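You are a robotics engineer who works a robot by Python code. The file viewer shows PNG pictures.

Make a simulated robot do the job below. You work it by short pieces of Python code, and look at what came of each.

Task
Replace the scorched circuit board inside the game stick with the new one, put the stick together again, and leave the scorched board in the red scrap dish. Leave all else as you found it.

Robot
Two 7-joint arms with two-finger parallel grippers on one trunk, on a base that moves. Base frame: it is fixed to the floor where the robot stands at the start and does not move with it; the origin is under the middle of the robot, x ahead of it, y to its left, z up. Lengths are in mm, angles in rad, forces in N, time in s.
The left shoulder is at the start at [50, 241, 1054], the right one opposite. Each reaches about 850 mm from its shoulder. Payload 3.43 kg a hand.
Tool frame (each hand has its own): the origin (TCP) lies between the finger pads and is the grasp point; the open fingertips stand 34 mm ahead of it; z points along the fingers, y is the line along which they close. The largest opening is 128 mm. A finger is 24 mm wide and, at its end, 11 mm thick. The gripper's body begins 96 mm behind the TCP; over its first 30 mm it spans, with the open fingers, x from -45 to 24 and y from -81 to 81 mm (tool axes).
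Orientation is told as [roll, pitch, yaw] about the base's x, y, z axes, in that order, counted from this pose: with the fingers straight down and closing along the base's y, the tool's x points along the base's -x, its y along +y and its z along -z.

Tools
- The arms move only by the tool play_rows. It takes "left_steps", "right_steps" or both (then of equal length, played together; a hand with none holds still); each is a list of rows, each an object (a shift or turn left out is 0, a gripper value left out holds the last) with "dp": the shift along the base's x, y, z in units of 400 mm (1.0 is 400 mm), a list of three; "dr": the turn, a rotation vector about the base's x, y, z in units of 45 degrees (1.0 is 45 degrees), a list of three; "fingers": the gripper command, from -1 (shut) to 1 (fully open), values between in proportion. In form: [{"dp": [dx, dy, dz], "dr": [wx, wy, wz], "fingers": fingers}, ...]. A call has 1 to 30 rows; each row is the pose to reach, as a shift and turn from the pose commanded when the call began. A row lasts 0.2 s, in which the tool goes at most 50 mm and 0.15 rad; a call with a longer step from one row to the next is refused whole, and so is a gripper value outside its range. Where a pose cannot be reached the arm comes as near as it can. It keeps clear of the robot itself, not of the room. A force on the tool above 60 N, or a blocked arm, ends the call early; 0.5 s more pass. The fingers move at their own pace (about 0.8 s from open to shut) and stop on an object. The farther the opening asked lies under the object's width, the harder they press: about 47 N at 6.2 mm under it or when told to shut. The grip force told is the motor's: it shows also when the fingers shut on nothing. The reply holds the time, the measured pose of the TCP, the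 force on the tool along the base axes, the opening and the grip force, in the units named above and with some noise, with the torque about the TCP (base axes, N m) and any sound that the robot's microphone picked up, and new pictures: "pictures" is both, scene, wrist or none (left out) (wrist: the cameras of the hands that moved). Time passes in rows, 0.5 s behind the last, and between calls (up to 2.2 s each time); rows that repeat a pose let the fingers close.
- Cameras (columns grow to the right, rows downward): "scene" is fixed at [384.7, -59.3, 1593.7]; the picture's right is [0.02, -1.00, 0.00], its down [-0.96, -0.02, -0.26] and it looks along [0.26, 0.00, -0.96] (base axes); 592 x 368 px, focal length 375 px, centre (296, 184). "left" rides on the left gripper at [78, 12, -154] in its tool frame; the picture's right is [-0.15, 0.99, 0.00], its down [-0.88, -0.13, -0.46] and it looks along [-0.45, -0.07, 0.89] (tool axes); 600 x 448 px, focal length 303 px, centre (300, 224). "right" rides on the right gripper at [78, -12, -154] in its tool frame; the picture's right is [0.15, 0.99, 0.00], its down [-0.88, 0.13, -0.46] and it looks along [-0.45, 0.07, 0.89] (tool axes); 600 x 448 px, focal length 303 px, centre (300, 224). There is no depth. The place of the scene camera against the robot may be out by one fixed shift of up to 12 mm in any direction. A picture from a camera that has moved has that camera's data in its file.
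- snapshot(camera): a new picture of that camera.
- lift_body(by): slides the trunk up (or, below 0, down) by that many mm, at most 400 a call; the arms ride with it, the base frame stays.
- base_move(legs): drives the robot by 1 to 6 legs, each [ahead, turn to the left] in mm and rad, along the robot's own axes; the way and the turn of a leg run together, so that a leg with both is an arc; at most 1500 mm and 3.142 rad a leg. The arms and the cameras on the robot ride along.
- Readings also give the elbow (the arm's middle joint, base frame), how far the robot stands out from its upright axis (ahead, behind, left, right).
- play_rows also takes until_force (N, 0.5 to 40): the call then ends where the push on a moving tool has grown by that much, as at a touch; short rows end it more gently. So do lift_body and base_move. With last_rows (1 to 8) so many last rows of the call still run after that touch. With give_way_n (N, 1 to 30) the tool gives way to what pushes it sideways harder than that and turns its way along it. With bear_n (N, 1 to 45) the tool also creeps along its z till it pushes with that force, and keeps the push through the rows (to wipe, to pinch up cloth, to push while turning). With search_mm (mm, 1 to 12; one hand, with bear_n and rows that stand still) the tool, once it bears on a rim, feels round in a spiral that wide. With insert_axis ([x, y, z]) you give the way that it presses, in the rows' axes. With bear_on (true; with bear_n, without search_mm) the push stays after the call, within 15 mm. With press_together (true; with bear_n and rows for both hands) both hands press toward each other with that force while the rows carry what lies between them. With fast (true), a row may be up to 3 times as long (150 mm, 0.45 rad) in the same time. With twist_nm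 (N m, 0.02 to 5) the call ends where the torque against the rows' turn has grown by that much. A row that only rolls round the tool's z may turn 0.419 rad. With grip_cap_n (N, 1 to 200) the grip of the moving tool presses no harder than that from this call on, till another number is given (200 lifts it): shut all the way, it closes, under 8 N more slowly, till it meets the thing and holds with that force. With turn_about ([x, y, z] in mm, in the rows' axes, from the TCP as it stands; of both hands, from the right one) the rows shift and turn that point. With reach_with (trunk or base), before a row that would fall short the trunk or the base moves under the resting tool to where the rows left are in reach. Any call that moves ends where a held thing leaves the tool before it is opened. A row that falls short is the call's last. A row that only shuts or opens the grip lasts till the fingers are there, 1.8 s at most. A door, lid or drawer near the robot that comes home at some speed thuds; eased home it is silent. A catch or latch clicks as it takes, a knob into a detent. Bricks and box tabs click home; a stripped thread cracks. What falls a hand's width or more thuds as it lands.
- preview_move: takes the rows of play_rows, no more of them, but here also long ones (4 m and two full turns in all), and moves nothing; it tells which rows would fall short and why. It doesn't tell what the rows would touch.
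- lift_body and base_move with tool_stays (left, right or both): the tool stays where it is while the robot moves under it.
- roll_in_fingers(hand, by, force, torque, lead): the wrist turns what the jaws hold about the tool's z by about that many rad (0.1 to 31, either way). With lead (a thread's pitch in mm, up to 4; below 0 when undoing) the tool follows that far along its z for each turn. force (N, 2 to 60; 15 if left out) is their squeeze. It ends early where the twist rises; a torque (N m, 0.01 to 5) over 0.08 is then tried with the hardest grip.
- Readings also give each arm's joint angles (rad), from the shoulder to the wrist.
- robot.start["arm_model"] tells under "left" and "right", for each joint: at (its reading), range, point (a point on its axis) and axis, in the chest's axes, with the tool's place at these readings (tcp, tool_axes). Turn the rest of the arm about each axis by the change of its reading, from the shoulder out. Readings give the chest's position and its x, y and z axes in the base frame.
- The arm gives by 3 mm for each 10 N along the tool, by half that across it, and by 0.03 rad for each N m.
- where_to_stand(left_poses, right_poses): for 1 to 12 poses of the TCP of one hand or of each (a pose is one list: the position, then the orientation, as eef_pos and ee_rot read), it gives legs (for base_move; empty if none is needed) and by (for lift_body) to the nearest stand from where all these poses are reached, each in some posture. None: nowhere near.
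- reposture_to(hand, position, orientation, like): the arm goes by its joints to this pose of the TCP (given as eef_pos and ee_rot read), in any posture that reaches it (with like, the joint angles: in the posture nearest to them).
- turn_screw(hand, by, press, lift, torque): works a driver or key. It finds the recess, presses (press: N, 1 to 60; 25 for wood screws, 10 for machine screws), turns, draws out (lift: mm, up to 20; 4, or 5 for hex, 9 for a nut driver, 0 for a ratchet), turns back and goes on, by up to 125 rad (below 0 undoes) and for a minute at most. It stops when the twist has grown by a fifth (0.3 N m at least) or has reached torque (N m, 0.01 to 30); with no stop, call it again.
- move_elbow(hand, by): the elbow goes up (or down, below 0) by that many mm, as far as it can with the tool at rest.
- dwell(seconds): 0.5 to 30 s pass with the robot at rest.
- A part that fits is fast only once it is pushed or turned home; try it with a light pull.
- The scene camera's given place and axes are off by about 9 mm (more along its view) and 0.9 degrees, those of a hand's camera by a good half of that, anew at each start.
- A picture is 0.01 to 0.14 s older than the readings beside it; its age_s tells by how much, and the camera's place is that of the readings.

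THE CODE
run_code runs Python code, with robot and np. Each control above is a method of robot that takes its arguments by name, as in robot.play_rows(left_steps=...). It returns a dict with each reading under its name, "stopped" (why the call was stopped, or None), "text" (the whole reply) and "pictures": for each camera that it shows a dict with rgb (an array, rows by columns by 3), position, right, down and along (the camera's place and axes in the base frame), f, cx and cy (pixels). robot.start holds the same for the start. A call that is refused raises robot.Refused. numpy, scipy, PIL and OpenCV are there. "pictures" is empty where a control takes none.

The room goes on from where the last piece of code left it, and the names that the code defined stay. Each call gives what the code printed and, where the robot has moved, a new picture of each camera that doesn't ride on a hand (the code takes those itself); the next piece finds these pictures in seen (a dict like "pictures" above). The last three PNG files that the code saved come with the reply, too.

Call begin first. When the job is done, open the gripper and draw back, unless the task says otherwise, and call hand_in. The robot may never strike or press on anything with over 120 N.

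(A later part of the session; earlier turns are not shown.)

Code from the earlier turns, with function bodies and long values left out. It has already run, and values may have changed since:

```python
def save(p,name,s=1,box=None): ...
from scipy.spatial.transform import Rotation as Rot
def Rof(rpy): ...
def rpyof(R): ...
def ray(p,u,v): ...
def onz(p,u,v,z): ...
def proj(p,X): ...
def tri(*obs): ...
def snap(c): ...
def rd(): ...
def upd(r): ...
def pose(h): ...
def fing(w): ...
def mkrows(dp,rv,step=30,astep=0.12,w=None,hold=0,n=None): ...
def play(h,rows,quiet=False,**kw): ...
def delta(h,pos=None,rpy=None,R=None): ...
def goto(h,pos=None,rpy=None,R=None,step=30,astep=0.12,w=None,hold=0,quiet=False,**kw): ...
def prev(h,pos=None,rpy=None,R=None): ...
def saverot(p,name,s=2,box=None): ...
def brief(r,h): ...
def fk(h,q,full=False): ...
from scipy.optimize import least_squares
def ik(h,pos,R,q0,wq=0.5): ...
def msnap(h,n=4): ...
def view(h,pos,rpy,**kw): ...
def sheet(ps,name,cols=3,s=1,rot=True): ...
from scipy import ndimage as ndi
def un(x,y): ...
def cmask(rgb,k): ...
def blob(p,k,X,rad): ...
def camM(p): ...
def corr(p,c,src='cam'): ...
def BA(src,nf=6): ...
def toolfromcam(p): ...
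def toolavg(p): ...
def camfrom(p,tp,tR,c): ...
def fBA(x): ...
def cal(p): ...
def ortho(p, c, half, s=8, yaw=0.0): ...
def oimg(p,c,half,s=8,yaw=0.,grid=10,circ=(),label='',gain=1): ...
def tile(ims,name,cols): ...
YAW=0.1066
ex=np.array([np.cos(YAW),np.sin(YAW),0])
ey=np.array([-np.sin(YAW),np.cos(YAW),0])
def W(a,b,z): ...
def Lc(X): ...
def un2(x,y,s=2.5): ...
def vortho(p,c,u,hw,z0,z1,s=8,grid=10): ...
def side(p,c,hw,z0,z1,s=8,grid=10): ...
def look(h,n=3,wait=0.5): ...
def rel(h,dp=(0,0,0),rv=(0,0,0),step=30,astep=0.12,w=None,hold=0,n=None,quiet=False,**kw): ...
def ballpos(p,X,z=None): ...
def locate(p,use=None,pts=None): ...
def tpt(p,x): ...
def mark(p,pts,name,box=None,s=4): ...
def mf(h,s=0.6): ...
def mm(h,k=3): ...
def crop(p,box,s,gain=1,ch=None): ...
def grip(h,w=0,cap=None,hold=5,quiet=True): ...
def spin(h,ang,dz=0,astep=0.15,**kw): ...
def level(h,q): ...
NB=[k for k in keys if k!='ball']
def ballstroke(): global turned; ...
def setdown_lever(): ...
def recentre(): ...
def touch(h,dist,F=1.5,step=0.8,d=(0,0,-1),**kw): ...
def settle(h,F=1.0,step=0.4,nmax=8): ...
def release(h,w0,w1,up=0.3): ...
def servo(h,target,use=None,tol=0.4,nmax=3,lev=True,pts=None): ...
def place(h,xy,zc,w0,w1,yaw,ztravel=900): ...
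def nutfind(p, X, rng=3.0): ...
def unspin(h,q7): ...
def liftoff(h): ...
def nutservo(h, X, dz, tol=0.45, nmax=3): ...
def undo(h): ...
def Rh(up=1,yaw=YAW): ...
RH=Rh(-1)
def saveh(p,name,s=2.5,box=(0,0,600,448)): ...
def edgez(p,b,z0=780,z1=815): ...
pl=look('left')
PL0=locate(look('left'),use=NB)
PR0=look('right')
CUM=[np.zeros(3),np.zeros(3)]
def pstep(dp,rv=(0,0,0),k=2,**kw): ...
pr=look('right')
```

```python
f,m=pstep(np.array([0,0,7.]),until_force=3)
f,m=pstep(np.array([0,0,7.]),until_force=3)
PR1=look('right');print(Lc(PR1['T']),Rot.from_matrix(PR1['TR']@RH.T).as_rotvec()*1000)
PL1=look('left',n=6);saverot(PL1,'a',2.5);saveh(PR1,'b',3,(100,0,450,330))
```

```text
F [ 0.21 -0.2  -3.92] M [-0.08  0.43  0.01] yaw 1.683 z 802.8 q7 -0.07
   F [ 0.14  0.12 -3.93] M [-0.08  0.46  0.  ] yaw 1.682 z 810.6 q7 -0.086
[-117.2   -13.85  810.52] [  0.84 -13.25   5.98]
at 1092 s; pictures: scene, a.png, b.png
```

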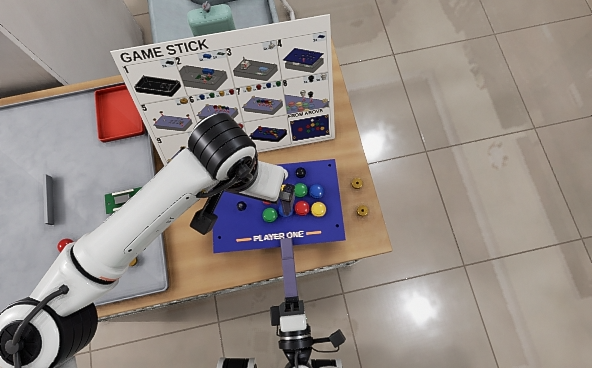

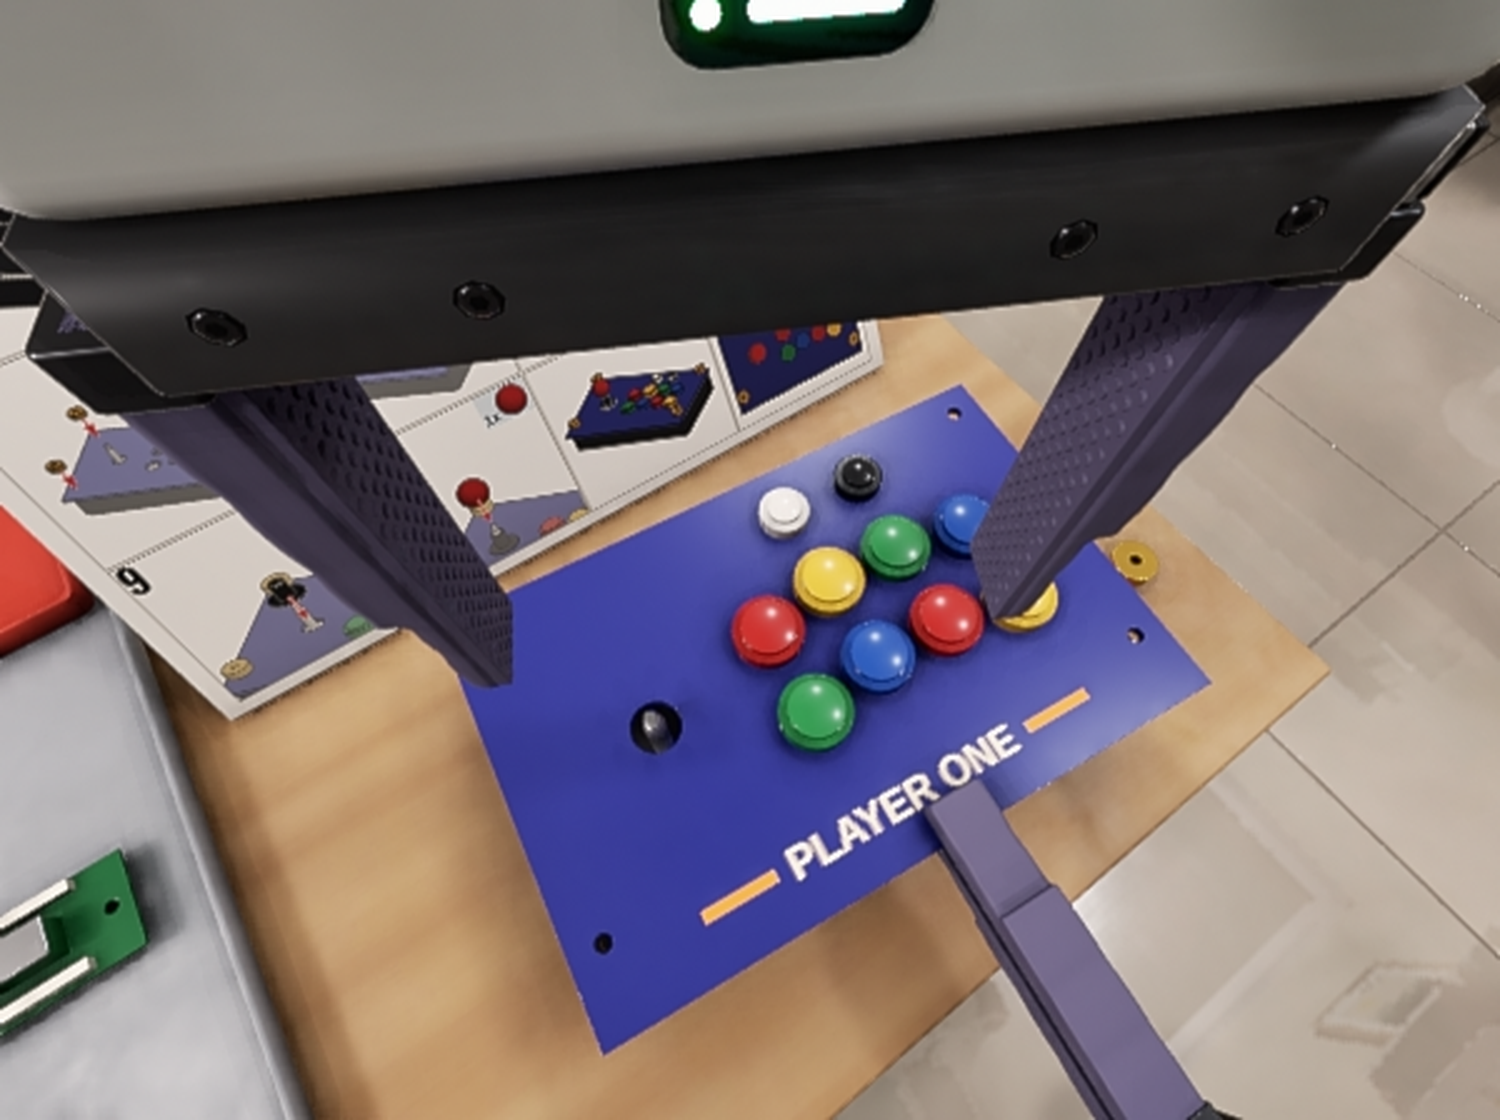

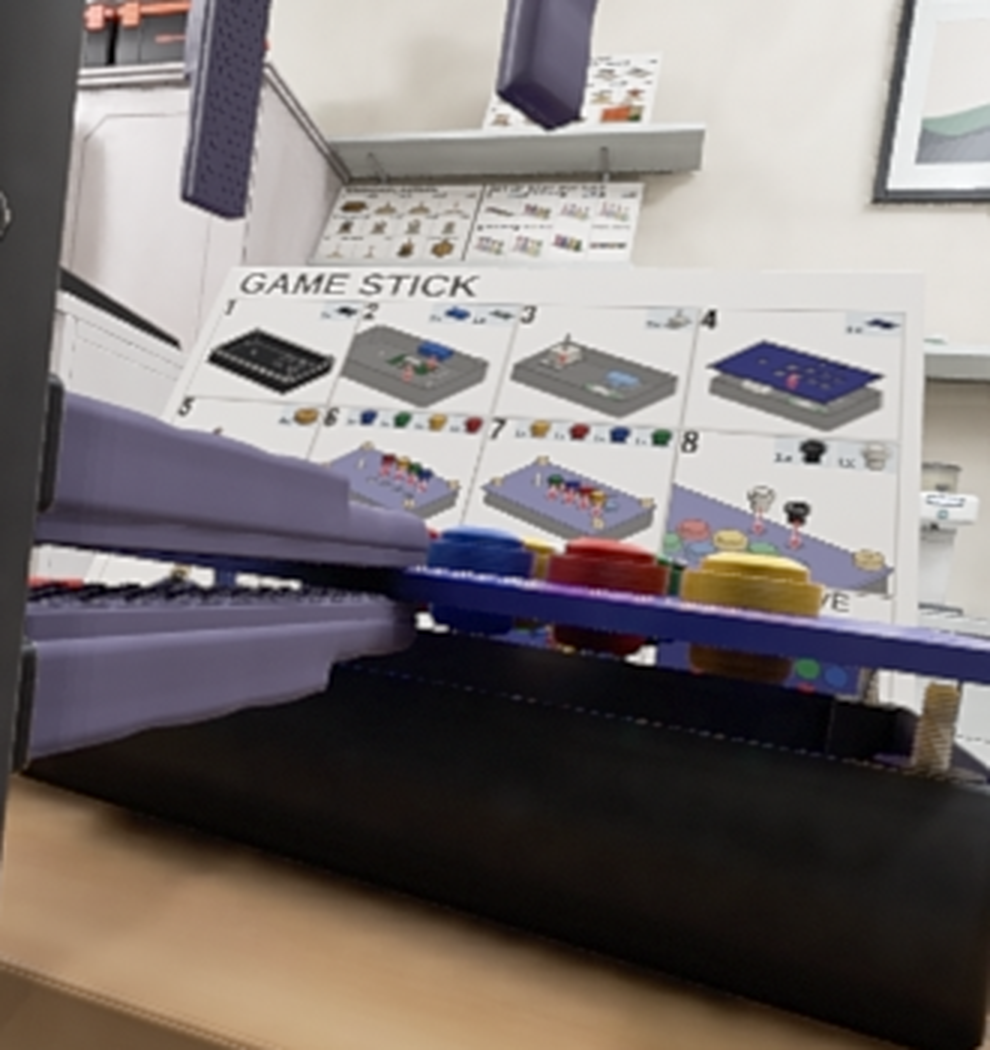

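```python
f,m=pstep(np.array([0,0,25.]),until_force=3,step=2.5)
f,m=pstep(np.array([0,0,22.]),until_force=3,step=4)
PR2=look('right');print(Lc(PR2['T']),Rot.from_matrix(PR2['TR']@RH.T).as_rotvec()*1000)
upd(robot.dwell(seconds=30))
pr=look('right')
tile([saveh(PR0,None,4,(220,10,340,330)),saveh(PR2,None,4,(220,10,340,330)),saveh(pr,None,4,(220,10,340,330))],'a',1)
r=goto('left',[480,330,980],[0,0,0.3])
```

```text
F [-0.1  -0.06 -4.14] M [-0.09  0.45  0.01] yaw 1.682 z 836.8 q7 -0.166
   F [ 0.15 -0.05 -4.1 ] M [-0.07  0.45 -0.01] yaw 1.682 z 859.6 q7 -0.225
[-118.04  -13.02  859.56] [  1.6  -13.03   6.16]
left pos [478.1, 329.3, 981.3] rot [-0.006, 0.0, 0.301] F [-0.1, 0.6, 0.0] M [0.02, 0.05, -0.01] w 128.1 g 0.1 stop None t 1132.1
at 1132 s; pictures: scene, a.png
```

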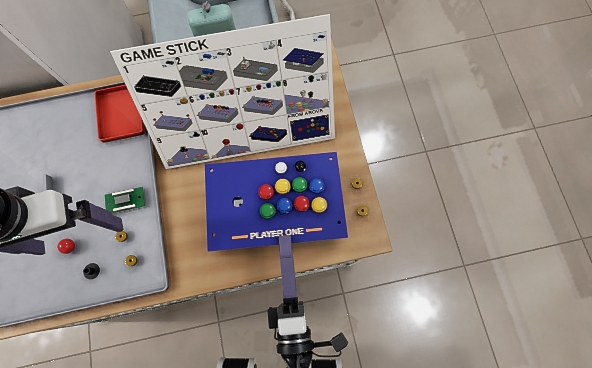

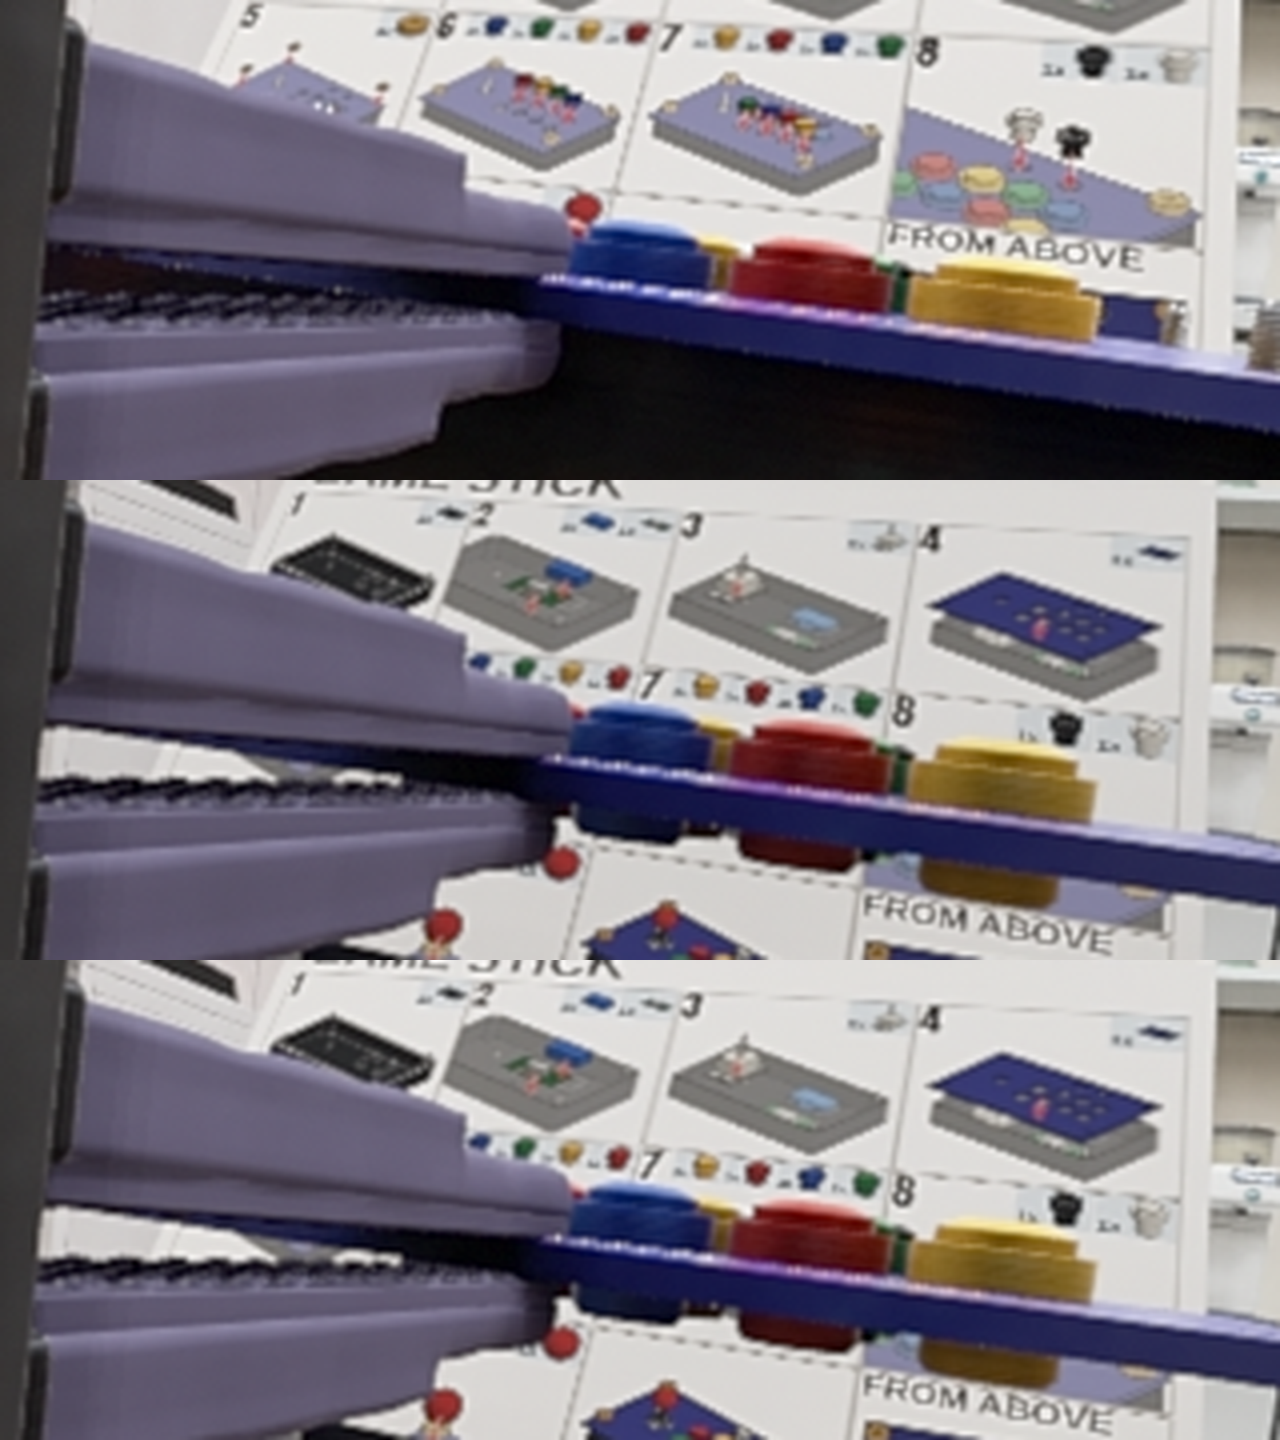

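```python
DP=np.array([0,-380.,0])
rows=mkrows(DP,(0,0,0),n=30)
t=robot.preview_move(right_steps=rows)['text'];print(t)
def smooth(dp,n=30,rv=(0,0,0)):
    dp=np.asarray(dp,float);rv=np.asarray(rv,float);s=(1-np.cos(np.pi*np.arange(1,n+1)/n))/2
    return [{'dp':list(dp*x/400),'dr':list(rv*x/(np.pi/4))} for x in s]
if 'every row' in t:
    r=play('right',smooth(DP));print(r['right_joint angles'],r['right_elbow']);mm('right',1)
pr=look('right');saveh(pr,'a',4,(220,10,340,330))
```

```text
every row is in reach
right pos [461.3, -414.6, 857.4] rot [-1.585, 0.001, 1.678] F [0.4, -0.2, -3.9] M [-0.08, 0.46, 0.01] w 5.7 g 47.3 stop None t 1138.3
[0.307, 1.66, -1.171, 2.103, -1.312, -0.923, 1.082] [50.5, -551.9, 1067.8]
   F [ 0.33 -0.09 -3.78] M [-0.08  0.45 -0.01] yaw 1.678 z 857.6 q7 1.082
at 1139 s; pictures: scene, a.png
```

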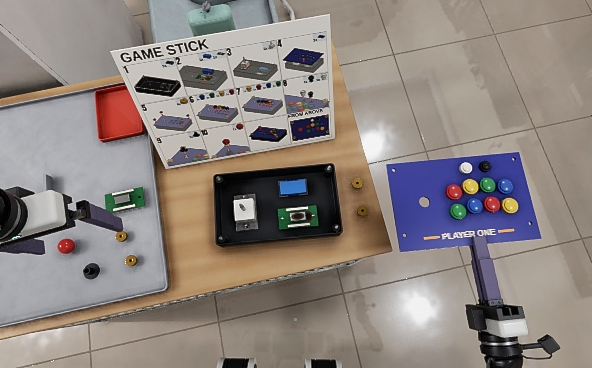

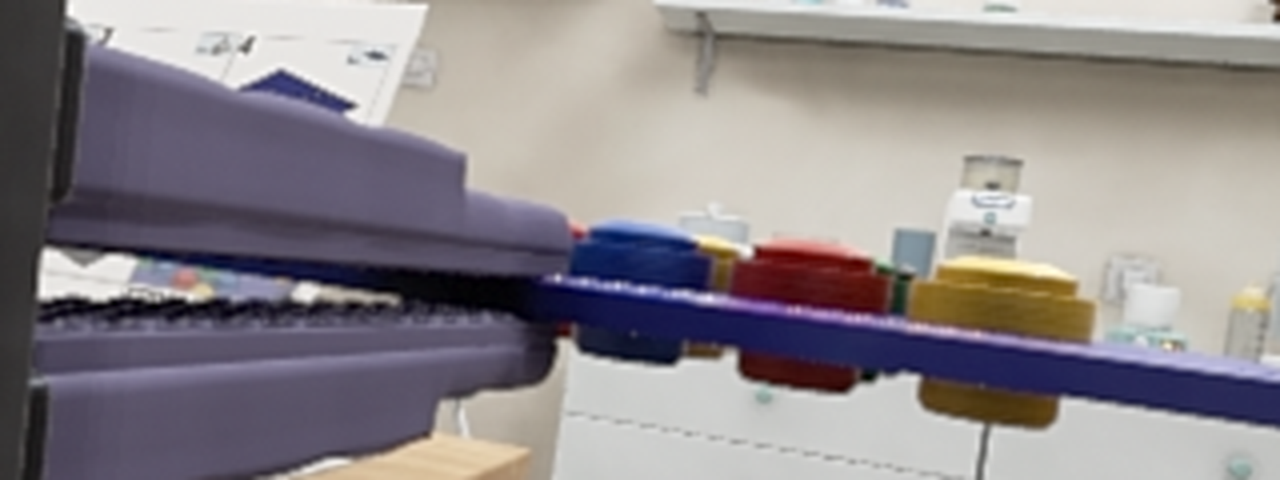

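```python
r=upd(robot.base_move(legs=[[100,0]]));brief(r,'right');brief(r,'left');print(r['robot x, y, heading'])
r=goto('left',[560,150,950],[0,0,0.3],w=128)
I1=cal(view('left',[560,-50,900],[0,0,0.11]));saverot(I1,'a',2.5)
I2=cal(view('left',[540,-30,900],[0,0,1.68]));saverot(I2,'b',2.5)
I3=cal(view('left',[520,-40,910],[0,0,3.2]));saverot(I3,'c',2.5)
```

```text
right pos [559.6, -414.2, 858.7] rot [-1.585, 0.001, 1.678] F [-0.2, -0.9, -3.1] M [-0.08, 0.42, 0.01] w 5.7 g 46.7 stop None t 1140.7
left pos [576.1, 328.4, 981.4] rot [-0.004, 0.0, 0.301] F [0.6, -1.1, -0.6] M [-0.02, -0.04, 0.0] w 128.1 g 0.1 stop None t 1140.7
[90.4, 0.0, -0.0]
left pos [561.1, 151.3, 949.4] rot [0.004, 0.0, 0.3] F [0.1, -0.1, -0.3] M [-0.03, 0.02, -0.01] w 128.1 g 0.1 stop None t 1142.5
left pos [559.0, -50.7, 899.1] rot [-0.001, 0.004, 0.111] F [0.1, 0.0, 0.1] M [-0.03, 0.02, -0.03] w 128.1 g 0.0 stop None t 1144.9
left pos [540.5, -30.7, 901.3] rot [-0.004, -0.008, 1.678] F [-0.1, 0.2, 0.0] M [0.02, 0.01, 0.01] w 128.1 g 0.0 stop None t 1148.6
left pos [520.4, -39.7, 909.3] rot [-0.002, 0.008, -3.077] F [-0.4, -0.6, -0.1] M [0.03, -0.03, 0.04] w 128.1 g 0.1 stop None t 1152.1
at 1153 s; pictures: scene, a.png, b.png, c.png
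```

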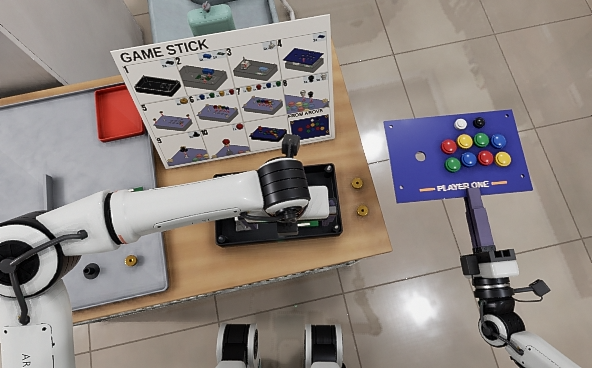

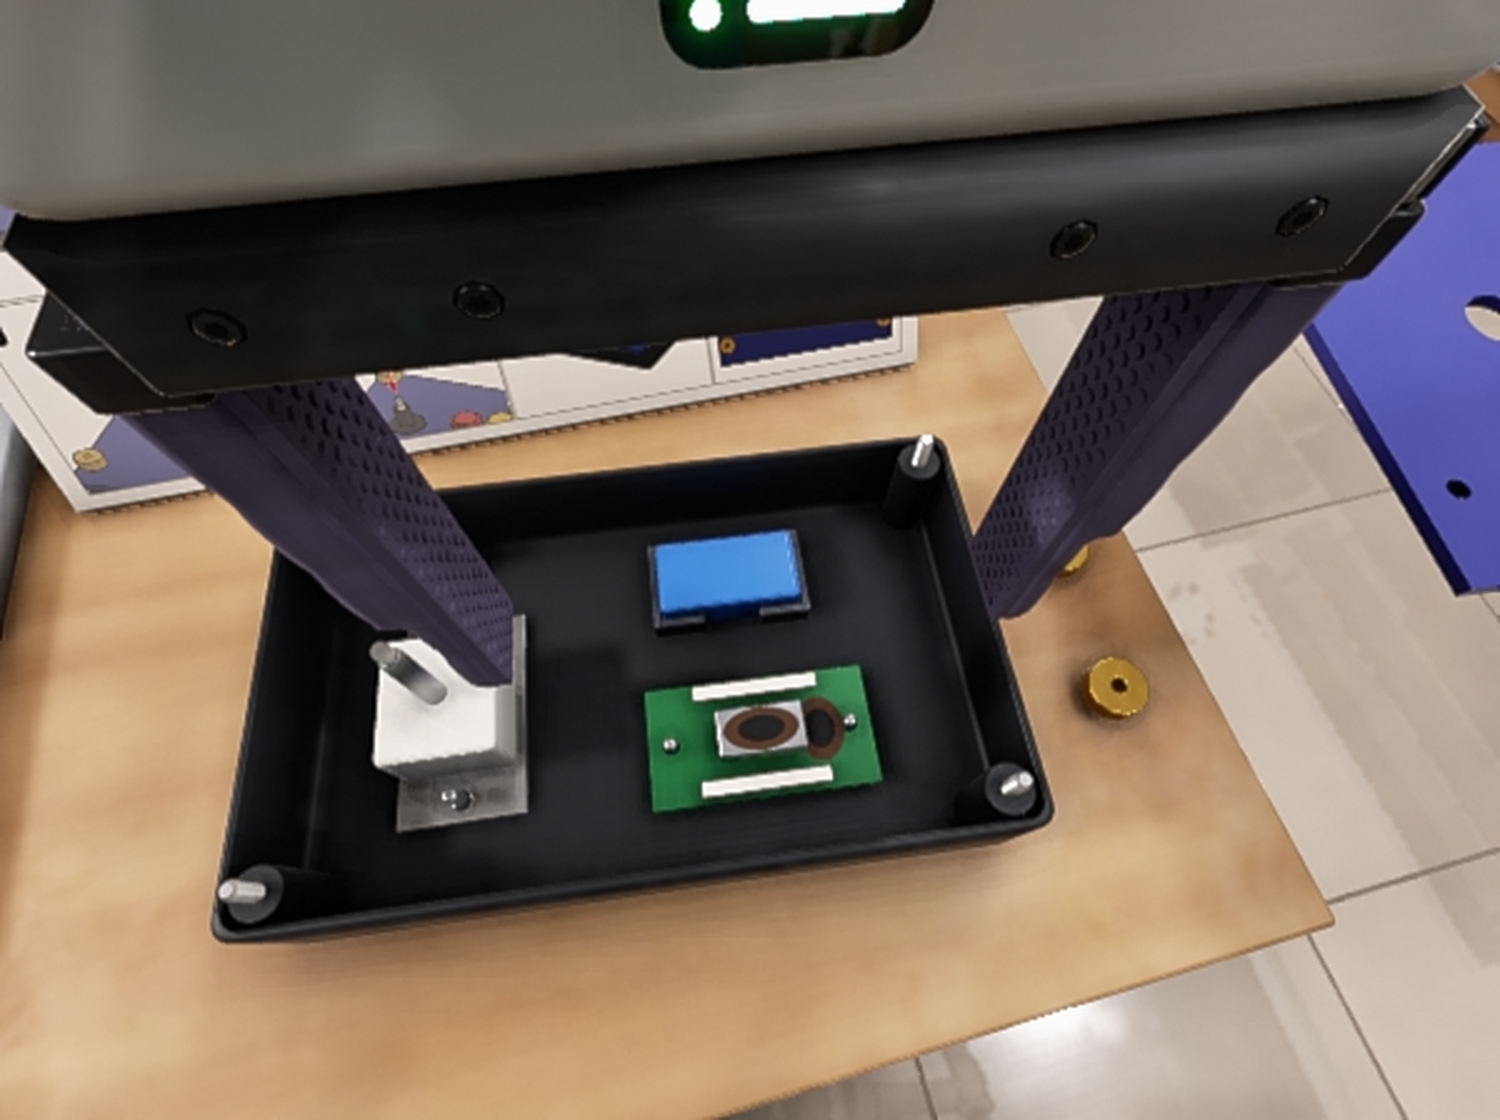

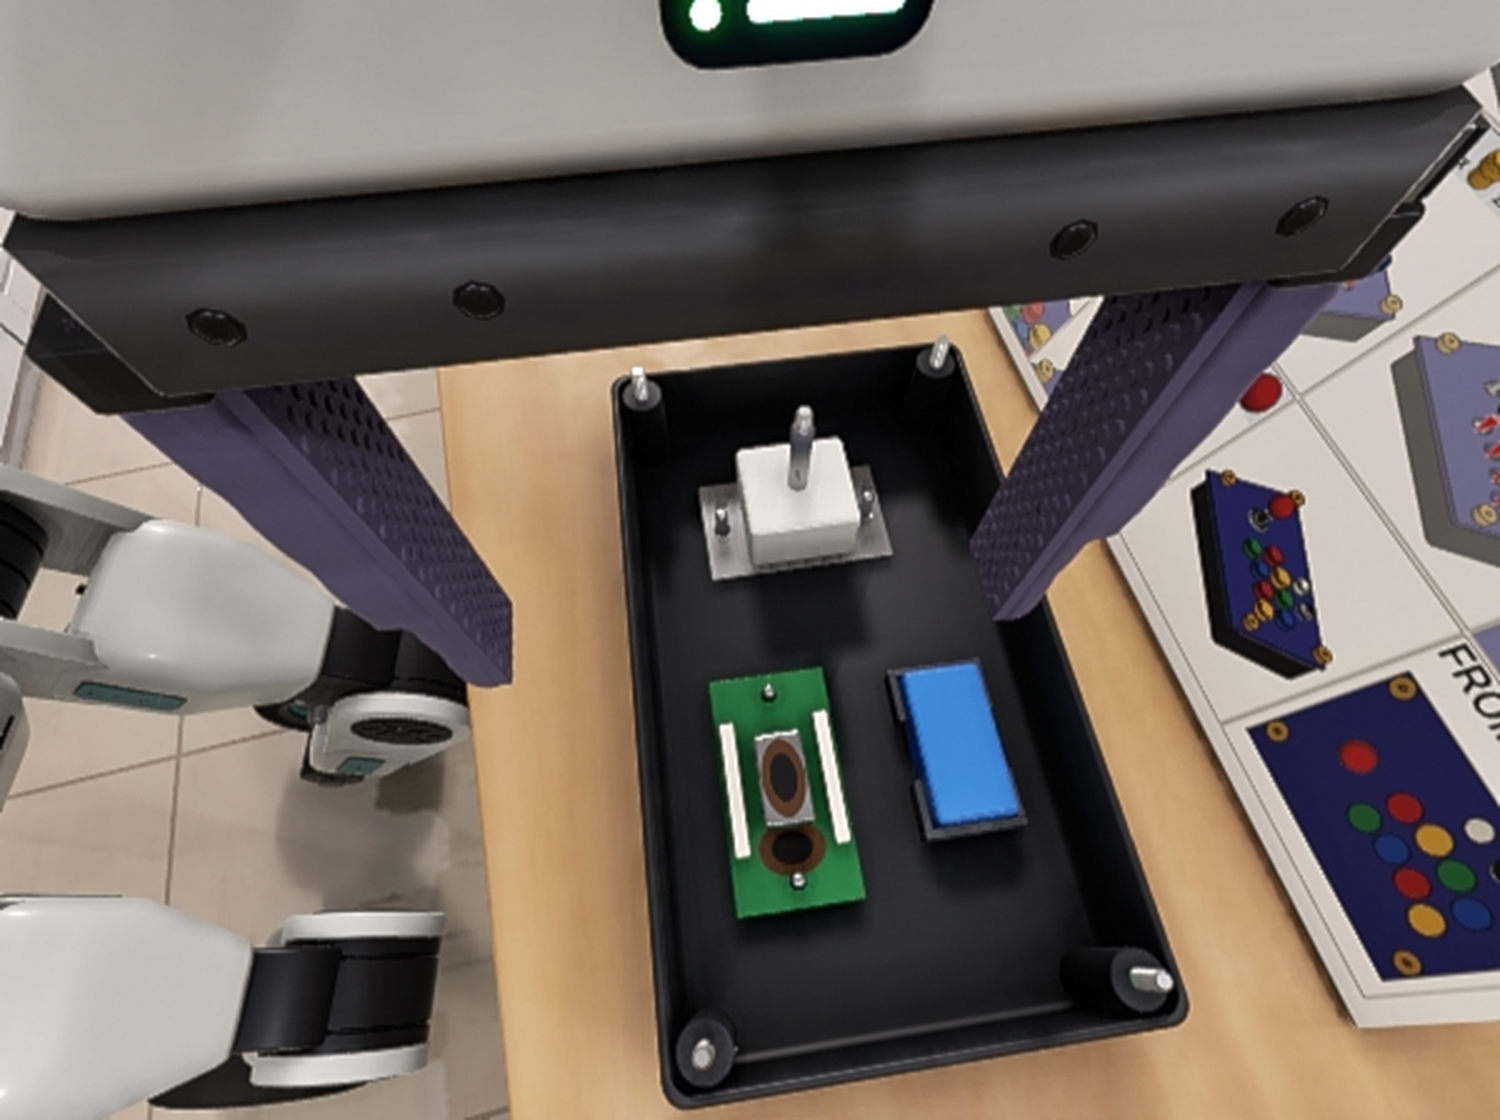

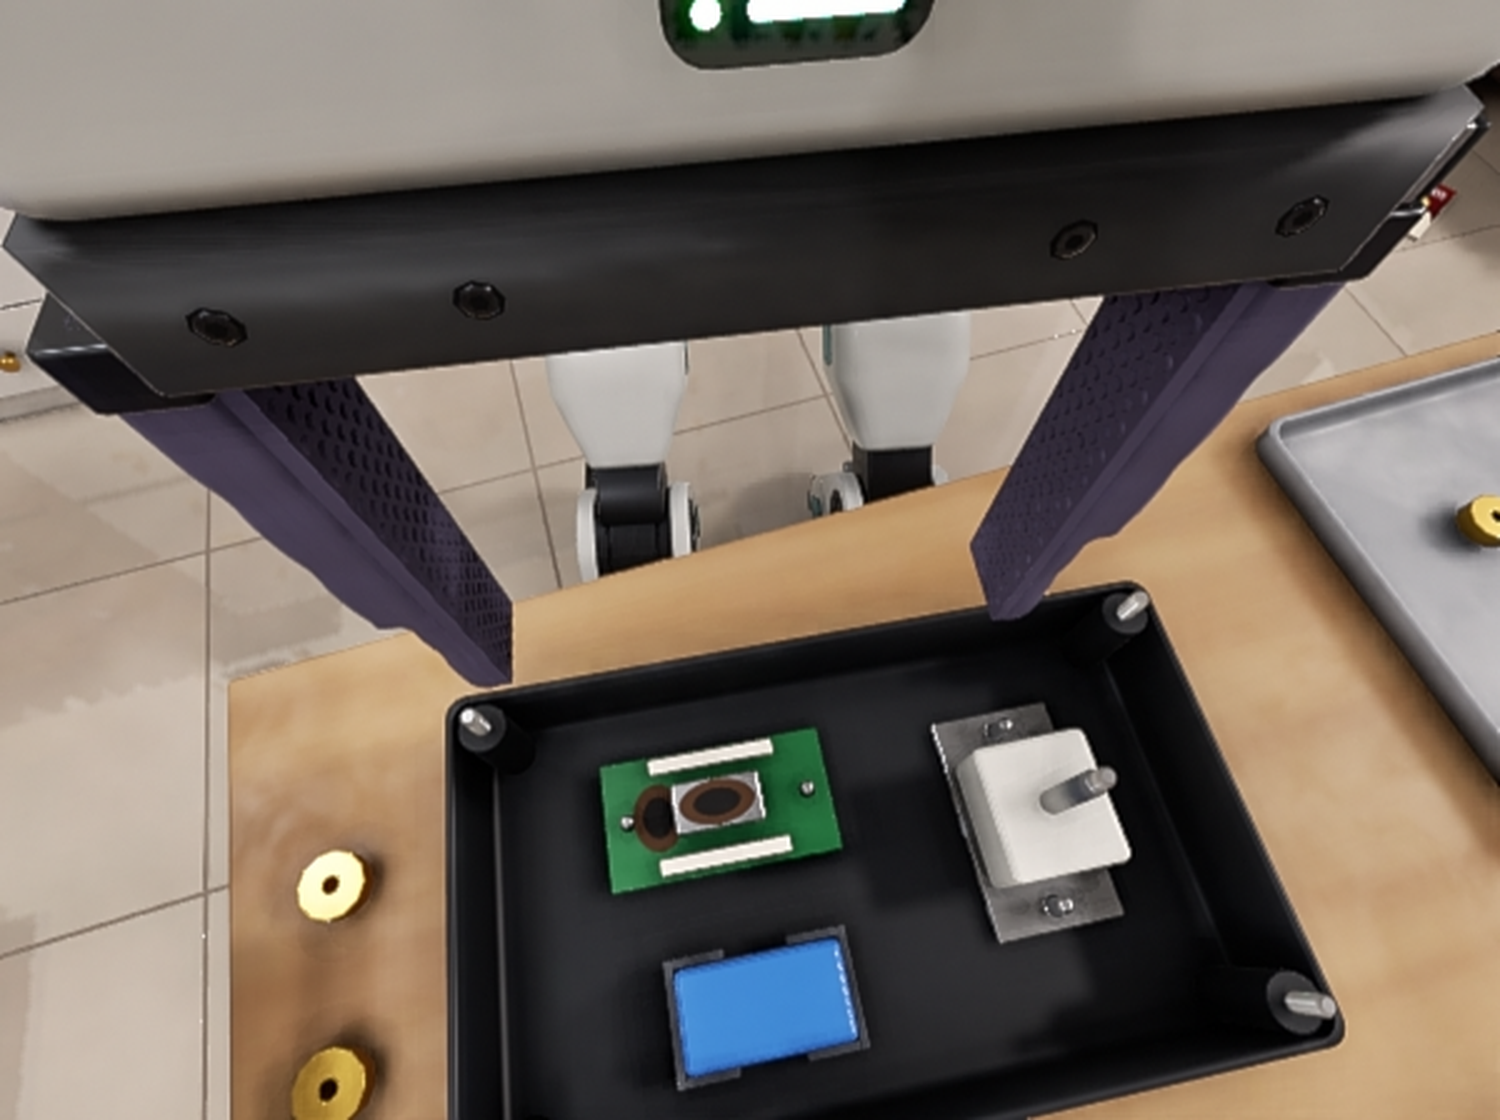

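```python
F_={
'bd RL':((643,691),(821,667),(843,850)),'bd RR':((860,665),(865,899),(612,893)),'bd FR':((883,781),(738,918),(600,768)),'bd FL':((653,812),(709,682),(818,728)),
'can RL':((714,709),(798,730),(765,818)),'can RR':((802,700),(812,820),(676,834)),'can FR':((808,745),(763,826),(671,786)),'can FL':((718,755),(755,736),(758,771)),
'pin L':((670,745),(769,691),(808,788)),'pin R':((851,720),(797,880),(627,822)),
'hdr RL':((692,687),(826,710),(792,849)),
'stud FR':((1027,779),(701,1057),(467,715)),'stud FL':((226,891),(637,371),(1139,597)),'shaft':((380,651),(805,411),(1108,775))}
M_={}
for k,v in F_.items():
    X,e=tri(*[(p,*un2(*uv)) for p,uv in zip((I1,I2,I3),v)]);M_[k]=X;print(k,X,Lc(X),e)
zb=np.mean([M_[k][2] for k in M_ if k[:2]=='bd']);zc=np.mean([M_[k][2] for k in M_ if k[:3]=='can'])
bc=np.mean([M_[k] for k in M_ if k[:2]=='bd'],0);print(bc,Lc(bc),zb,zc)
tile([oimg(p,bc,(32,52),8,YAW,gain=1.4) for p in (I1,I2,I3)],'a',2)
```

```text
bd RL [571.23  -6.58 752.71] [ -5.42   0.75 752.71] [0.42 0.82 0.77]
bd RR [580.26 -97.25 753.46] [ -6.09 -90.37 753.46] [0.22 0.45 0.29]
bd FR [ 532.74 -102.24  752.93] [-53.87 -90.28 752.93] [0.15 0.35 0.36]
bd FL [523.   -11.64 752.85] [-53.91   0.85 752.85] [0.37 0.31 0.31]
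can RL [558.88 -36.66 766.5 ] [-20.9  -27.85 766.5 ] [0.57 0.92 0.64]
can RR [561.94 -70.88 766.5 ] [-21.5  -62.19 766.5 ] [0.29 0.99 0.73]
can FR [543.99 -72.29 766.41] [-39.5  -61.69 766.41] [0.42 1.23 0.83]
can FL [541.37 -38.08 765.59] [-38.46 -27.4  765.59] [0.4  0.32 0.24]
pin L [547.79 -18.38 758.1 ] [-29.98  -8.49 758.1 ] [0.23 0.51 0.49]
pin R [555.36 -90.55 759.33] [-30.13 -81.06 759.33] [0.32 0.75 0.52]
hdr RL [570.45 -27.26 760.01] [ -8.39 -19.73 760.01] [0.14 0.2  0.28]
stud FR [ 522.36 -139.2   807.69] [ -68.12 -125.92  807.69] [0.18 0.56 0.48]
stud FL [495.31 110.48 807.06] [-68.46 125.22 807.06] [0.53 0.51 1.04]
shaft [563.13  67.51 831.13] [ -5.59  75.28 831.13] [0.6  0.64 0.22]
[551.81 -54.43 752.99] [-29.82 -44.76 752.99] 752.9854122514841 766.2512055255835
at 1153 s; pictures: a.png
```

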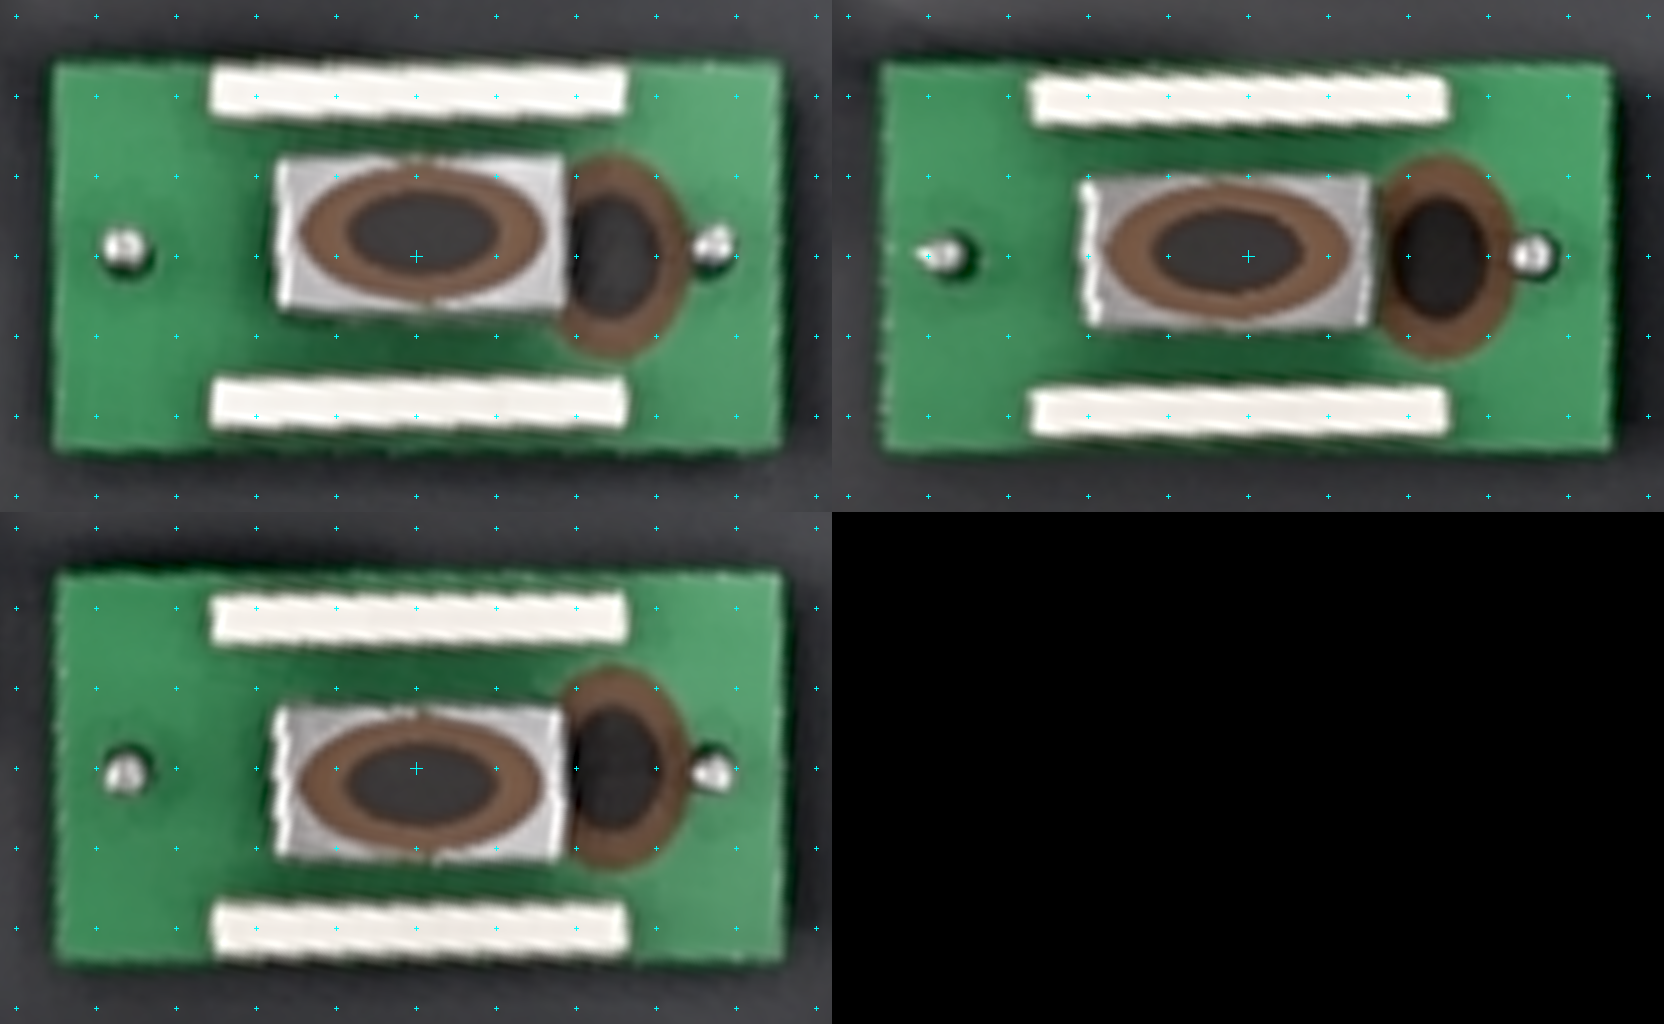

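```python
def green(rgb):
    R,G,B=[rgb[...,i].astype(float) for i in range(3)]; return G-np.maximum(R,B)
def boardfit(p,c,yaw,z,show=None,skipfar=False,it=3):
    g=green(p['rgb']);c=np.array(c[:2],float);pts=[]
    for b in np.r_[np.linspace(-43,-29,8),np.linspace(29,43,8)]:
        pts.append((-24.1,b,-1,0))
        if not skipfar: pts.append((24.1,b,1,0))
    for a in (np.linspace(-22,22,16) if not skipfar else np.linspace(-22,-6,12)):
        pts+=[(a,-45.5,0,-1),(a,45.5,0,1)]
    pts=np.array(pts)
    for k in range(it):
        u=np.array([np.cos(yaw),np.sin(yaw)]);v=np.array([-u[1],u[0]]);A=[];bb=[];E=[]
        ts=np.arange(-3,3.01,0.1)
        for a,b,na,nb in pts:
            P=c+a*u+b*v;N=na*u+nb*v
            X=np.c_[P+ts[:,None]*N,np.full(len(ts),z)];uv=proj(p,X)-.5
            pr=ndi.map_coordinates(g,[uv[:,1],uv[:,0]],order=1)
            hi,lo=pr[:8].mean(),pr[-8:].mean()
            if hi<12 or hi-lo<12 or lo>8: continue
            t=-3+0.1*np.sum(np.clip((pr-lo)/(hi-lo),0,1))-0.05
            A.append([na,nb,-b*na+a*nb,abs(na),abs(nb)]);bb.append(t);E.append(np.r_[P+t*N,z])
        A=np.array(A);bb=np.array(bb)
        s=least_squares(lambda x:np.r_[A@x-bb,x[3]*(5 if skipfar else 0.3),x[4]*0.3],np.zeros(5),loss='soft_l1',f_scale=0.2)
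        c=c+s.x[0]*u+s.x[1]*v;yaw+=s.x[2]
    print('board',c,'yaw',round(yaw,4),'n',len(bb),'grow',s.x[3:],'rms',np.std(s.fun).round(2))
    if show: mark(p,E,show,(180,90,420,290),6)
    return np.r_[c,z],yaw
ZB=753.0
for p in (I1,I2,I3): boardfit(p,bc,YAW,ZB)
r=goto('left',[540,-50,900],[0,0,1.6]);r=goto('left',[bc[0],bc[1],860],[0,0,YAW],w=41,hold=1)
def yawof(p): return rpyof(p['TR'])[2]
def boardservo(c,yaw,z,dz,tol=0.4,nmax=3):
    for i in range(nmax+1):
        p=look('left');c,yaw=boardfit(p,c,yaw,z);d=c+[0,0,dz]-p['T'];lv=level('left',p);dy=yaw-yawof(p)
        if (np.linalg.norm(d[:2])<tol and abs(d[2])<1 and abs(dy)<0.006) or i==nmax: break
        rel('left',d,rv=(lv if np.linalg.norm(lv)>0.004 else np.zeros(3))+[0,0,dy],step=8,quiet=True,**({'until_force':3} if d[2]<-3 else {}))
    print('err',d,round(dy,4),'tilt',lv*1000);return p,c,yaw
p,cb,yb=boardservo(bc,YAW,ZB,56)
boardfit(p,cb,yb,ZB,'a')
```

```text
board [551.7  -54.65] yaw 0.108 n 64 grow [0.2  0.03] rms 0.06
board [551.55 -54.39] yaw 0.1075 n 64 grow [0.16 0.09] rms 0.05
board [551.96 -54.87] yaw 0.1074 n 64 grow [ 0.25 -0.01] rms 0.06
left pos [539.3, -50.3, 901.2] rot [0.002, -0.003, 1.602] F [-0.5, -1.1, -0.3] M [0.0, 0.02, 0.0] w 128.1 g 0.1 stop None t 1155.9
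left pos [552.4, -54.5, 859.6] rot [0.002, 0.004, 0.104] F [0.4, 0.1, 0.1] M [0.02, 0.01, 0.02] w 64.1 g 0.0 stop None t 1159.3
board [551.5  -54.46] yaw 0.1093 n 57 grow [ 0.2  -0.03] rms 0.33
board [551.77 -54.27] yaw 0.1065 n 42 grow [-0.    0.01] rms 0.11
err [-0.18 -0.21 -0.54] -0.0006 tilt [1.51 0.52 0.  ]
board [551.77 -54.27] yaw 0.1065 n 42 grow [-0.    0.01] rms 0.11
at 1163 s; pictures: scene, a.png
```

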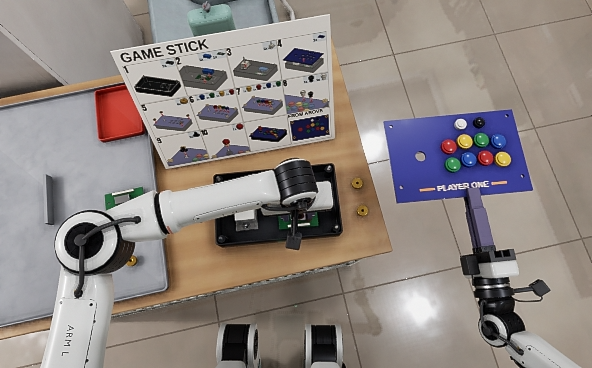

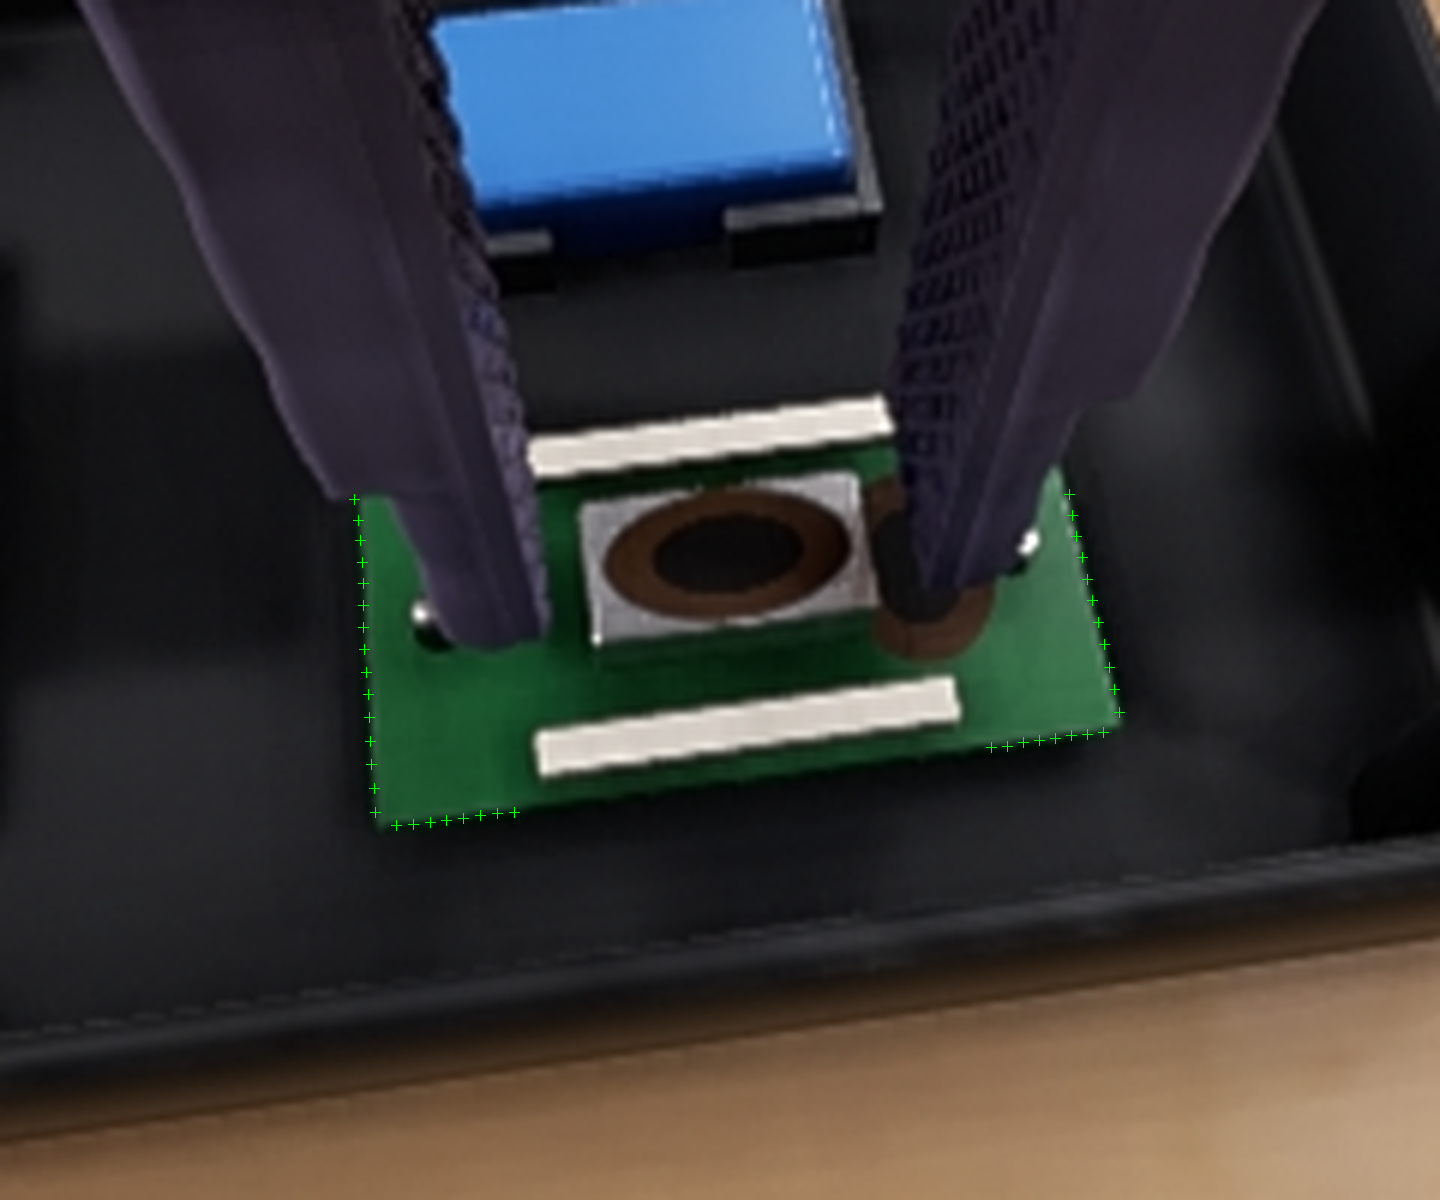

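```python
p,cb,yb=boardservo(cb,yb,ZB,36.5,tol=0.5,nmax=2);print(rd()['left_gripper_width'],rd()['left_ft_force'])
BA0=p
r=grip('left',0,20,quiet=False);mm('left',2)
BG0=look('left',n=6);cb,yb=boardfit(BG0,cb,yb,ZB,'a',skipfar=True);print(BG0['T'],yawof(BG0))
for i in range(4):
    r=rel('left',[0,0,1],n=1,quiet=True);f,m=mm('left',1)
    if f[2]<-4: break
```

```text
board [551.77 -54.27] yaw 0.1069 n 42 grow [ 0.   -0.02] rms 0.13
board [551.86 -54.22] yaw 0.1054 n 37 grow [-0.    0.16] rms 0.06
board [551.82 -54.43] yaw 0.106 n 38 grow [-0.    0.07] rms 0.06
err [-0.37 -0.72  0.36] -0.002 tilt [ 1.46 -0.1   0.  ]
40.9 [0.0, 0.4, -0.1]
left pos [554.0, -54.3, 789.1] rot [-0.001, 0.002, 0.106] F [0.1, 0.1, -0.3] M [-0.01, 0.02, 0.03] w 33.0 g 17.7 stop None t 1168.0
   F [ 0.17 -0.05  0.3 ] M [-0.01  0.01  0.03] yaw 0.108 z 789.1 q7 -1.738
board [552.43 -54.34] yaw 0.1089 n 40 grow [0.   0.02] rms 0.05
[553.2  -54.71 788.89] 0.10916543696851005
   F [0.33 0.13 0.14] M [ 0.02 -0.04  0.01] yaw 0.108 z 790.3 q7 -1.737
   F [ 0.06  0.03 -0.02] M [-0.01  0.    0.  ] yaw 0.108 z 790.2 q7 -1.737
   F [ 0.28  0.37 -0.61] M [0.   0.   0.02] yaw 0.108 z 791.2 q7 -1.738
   F [-0.06 -0.92 -0.28] M [-0.01  0.    0.01] yaw 0.108 z 793.7 q7 -1.738
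at 1173 s; pictures: scene, a.png
```

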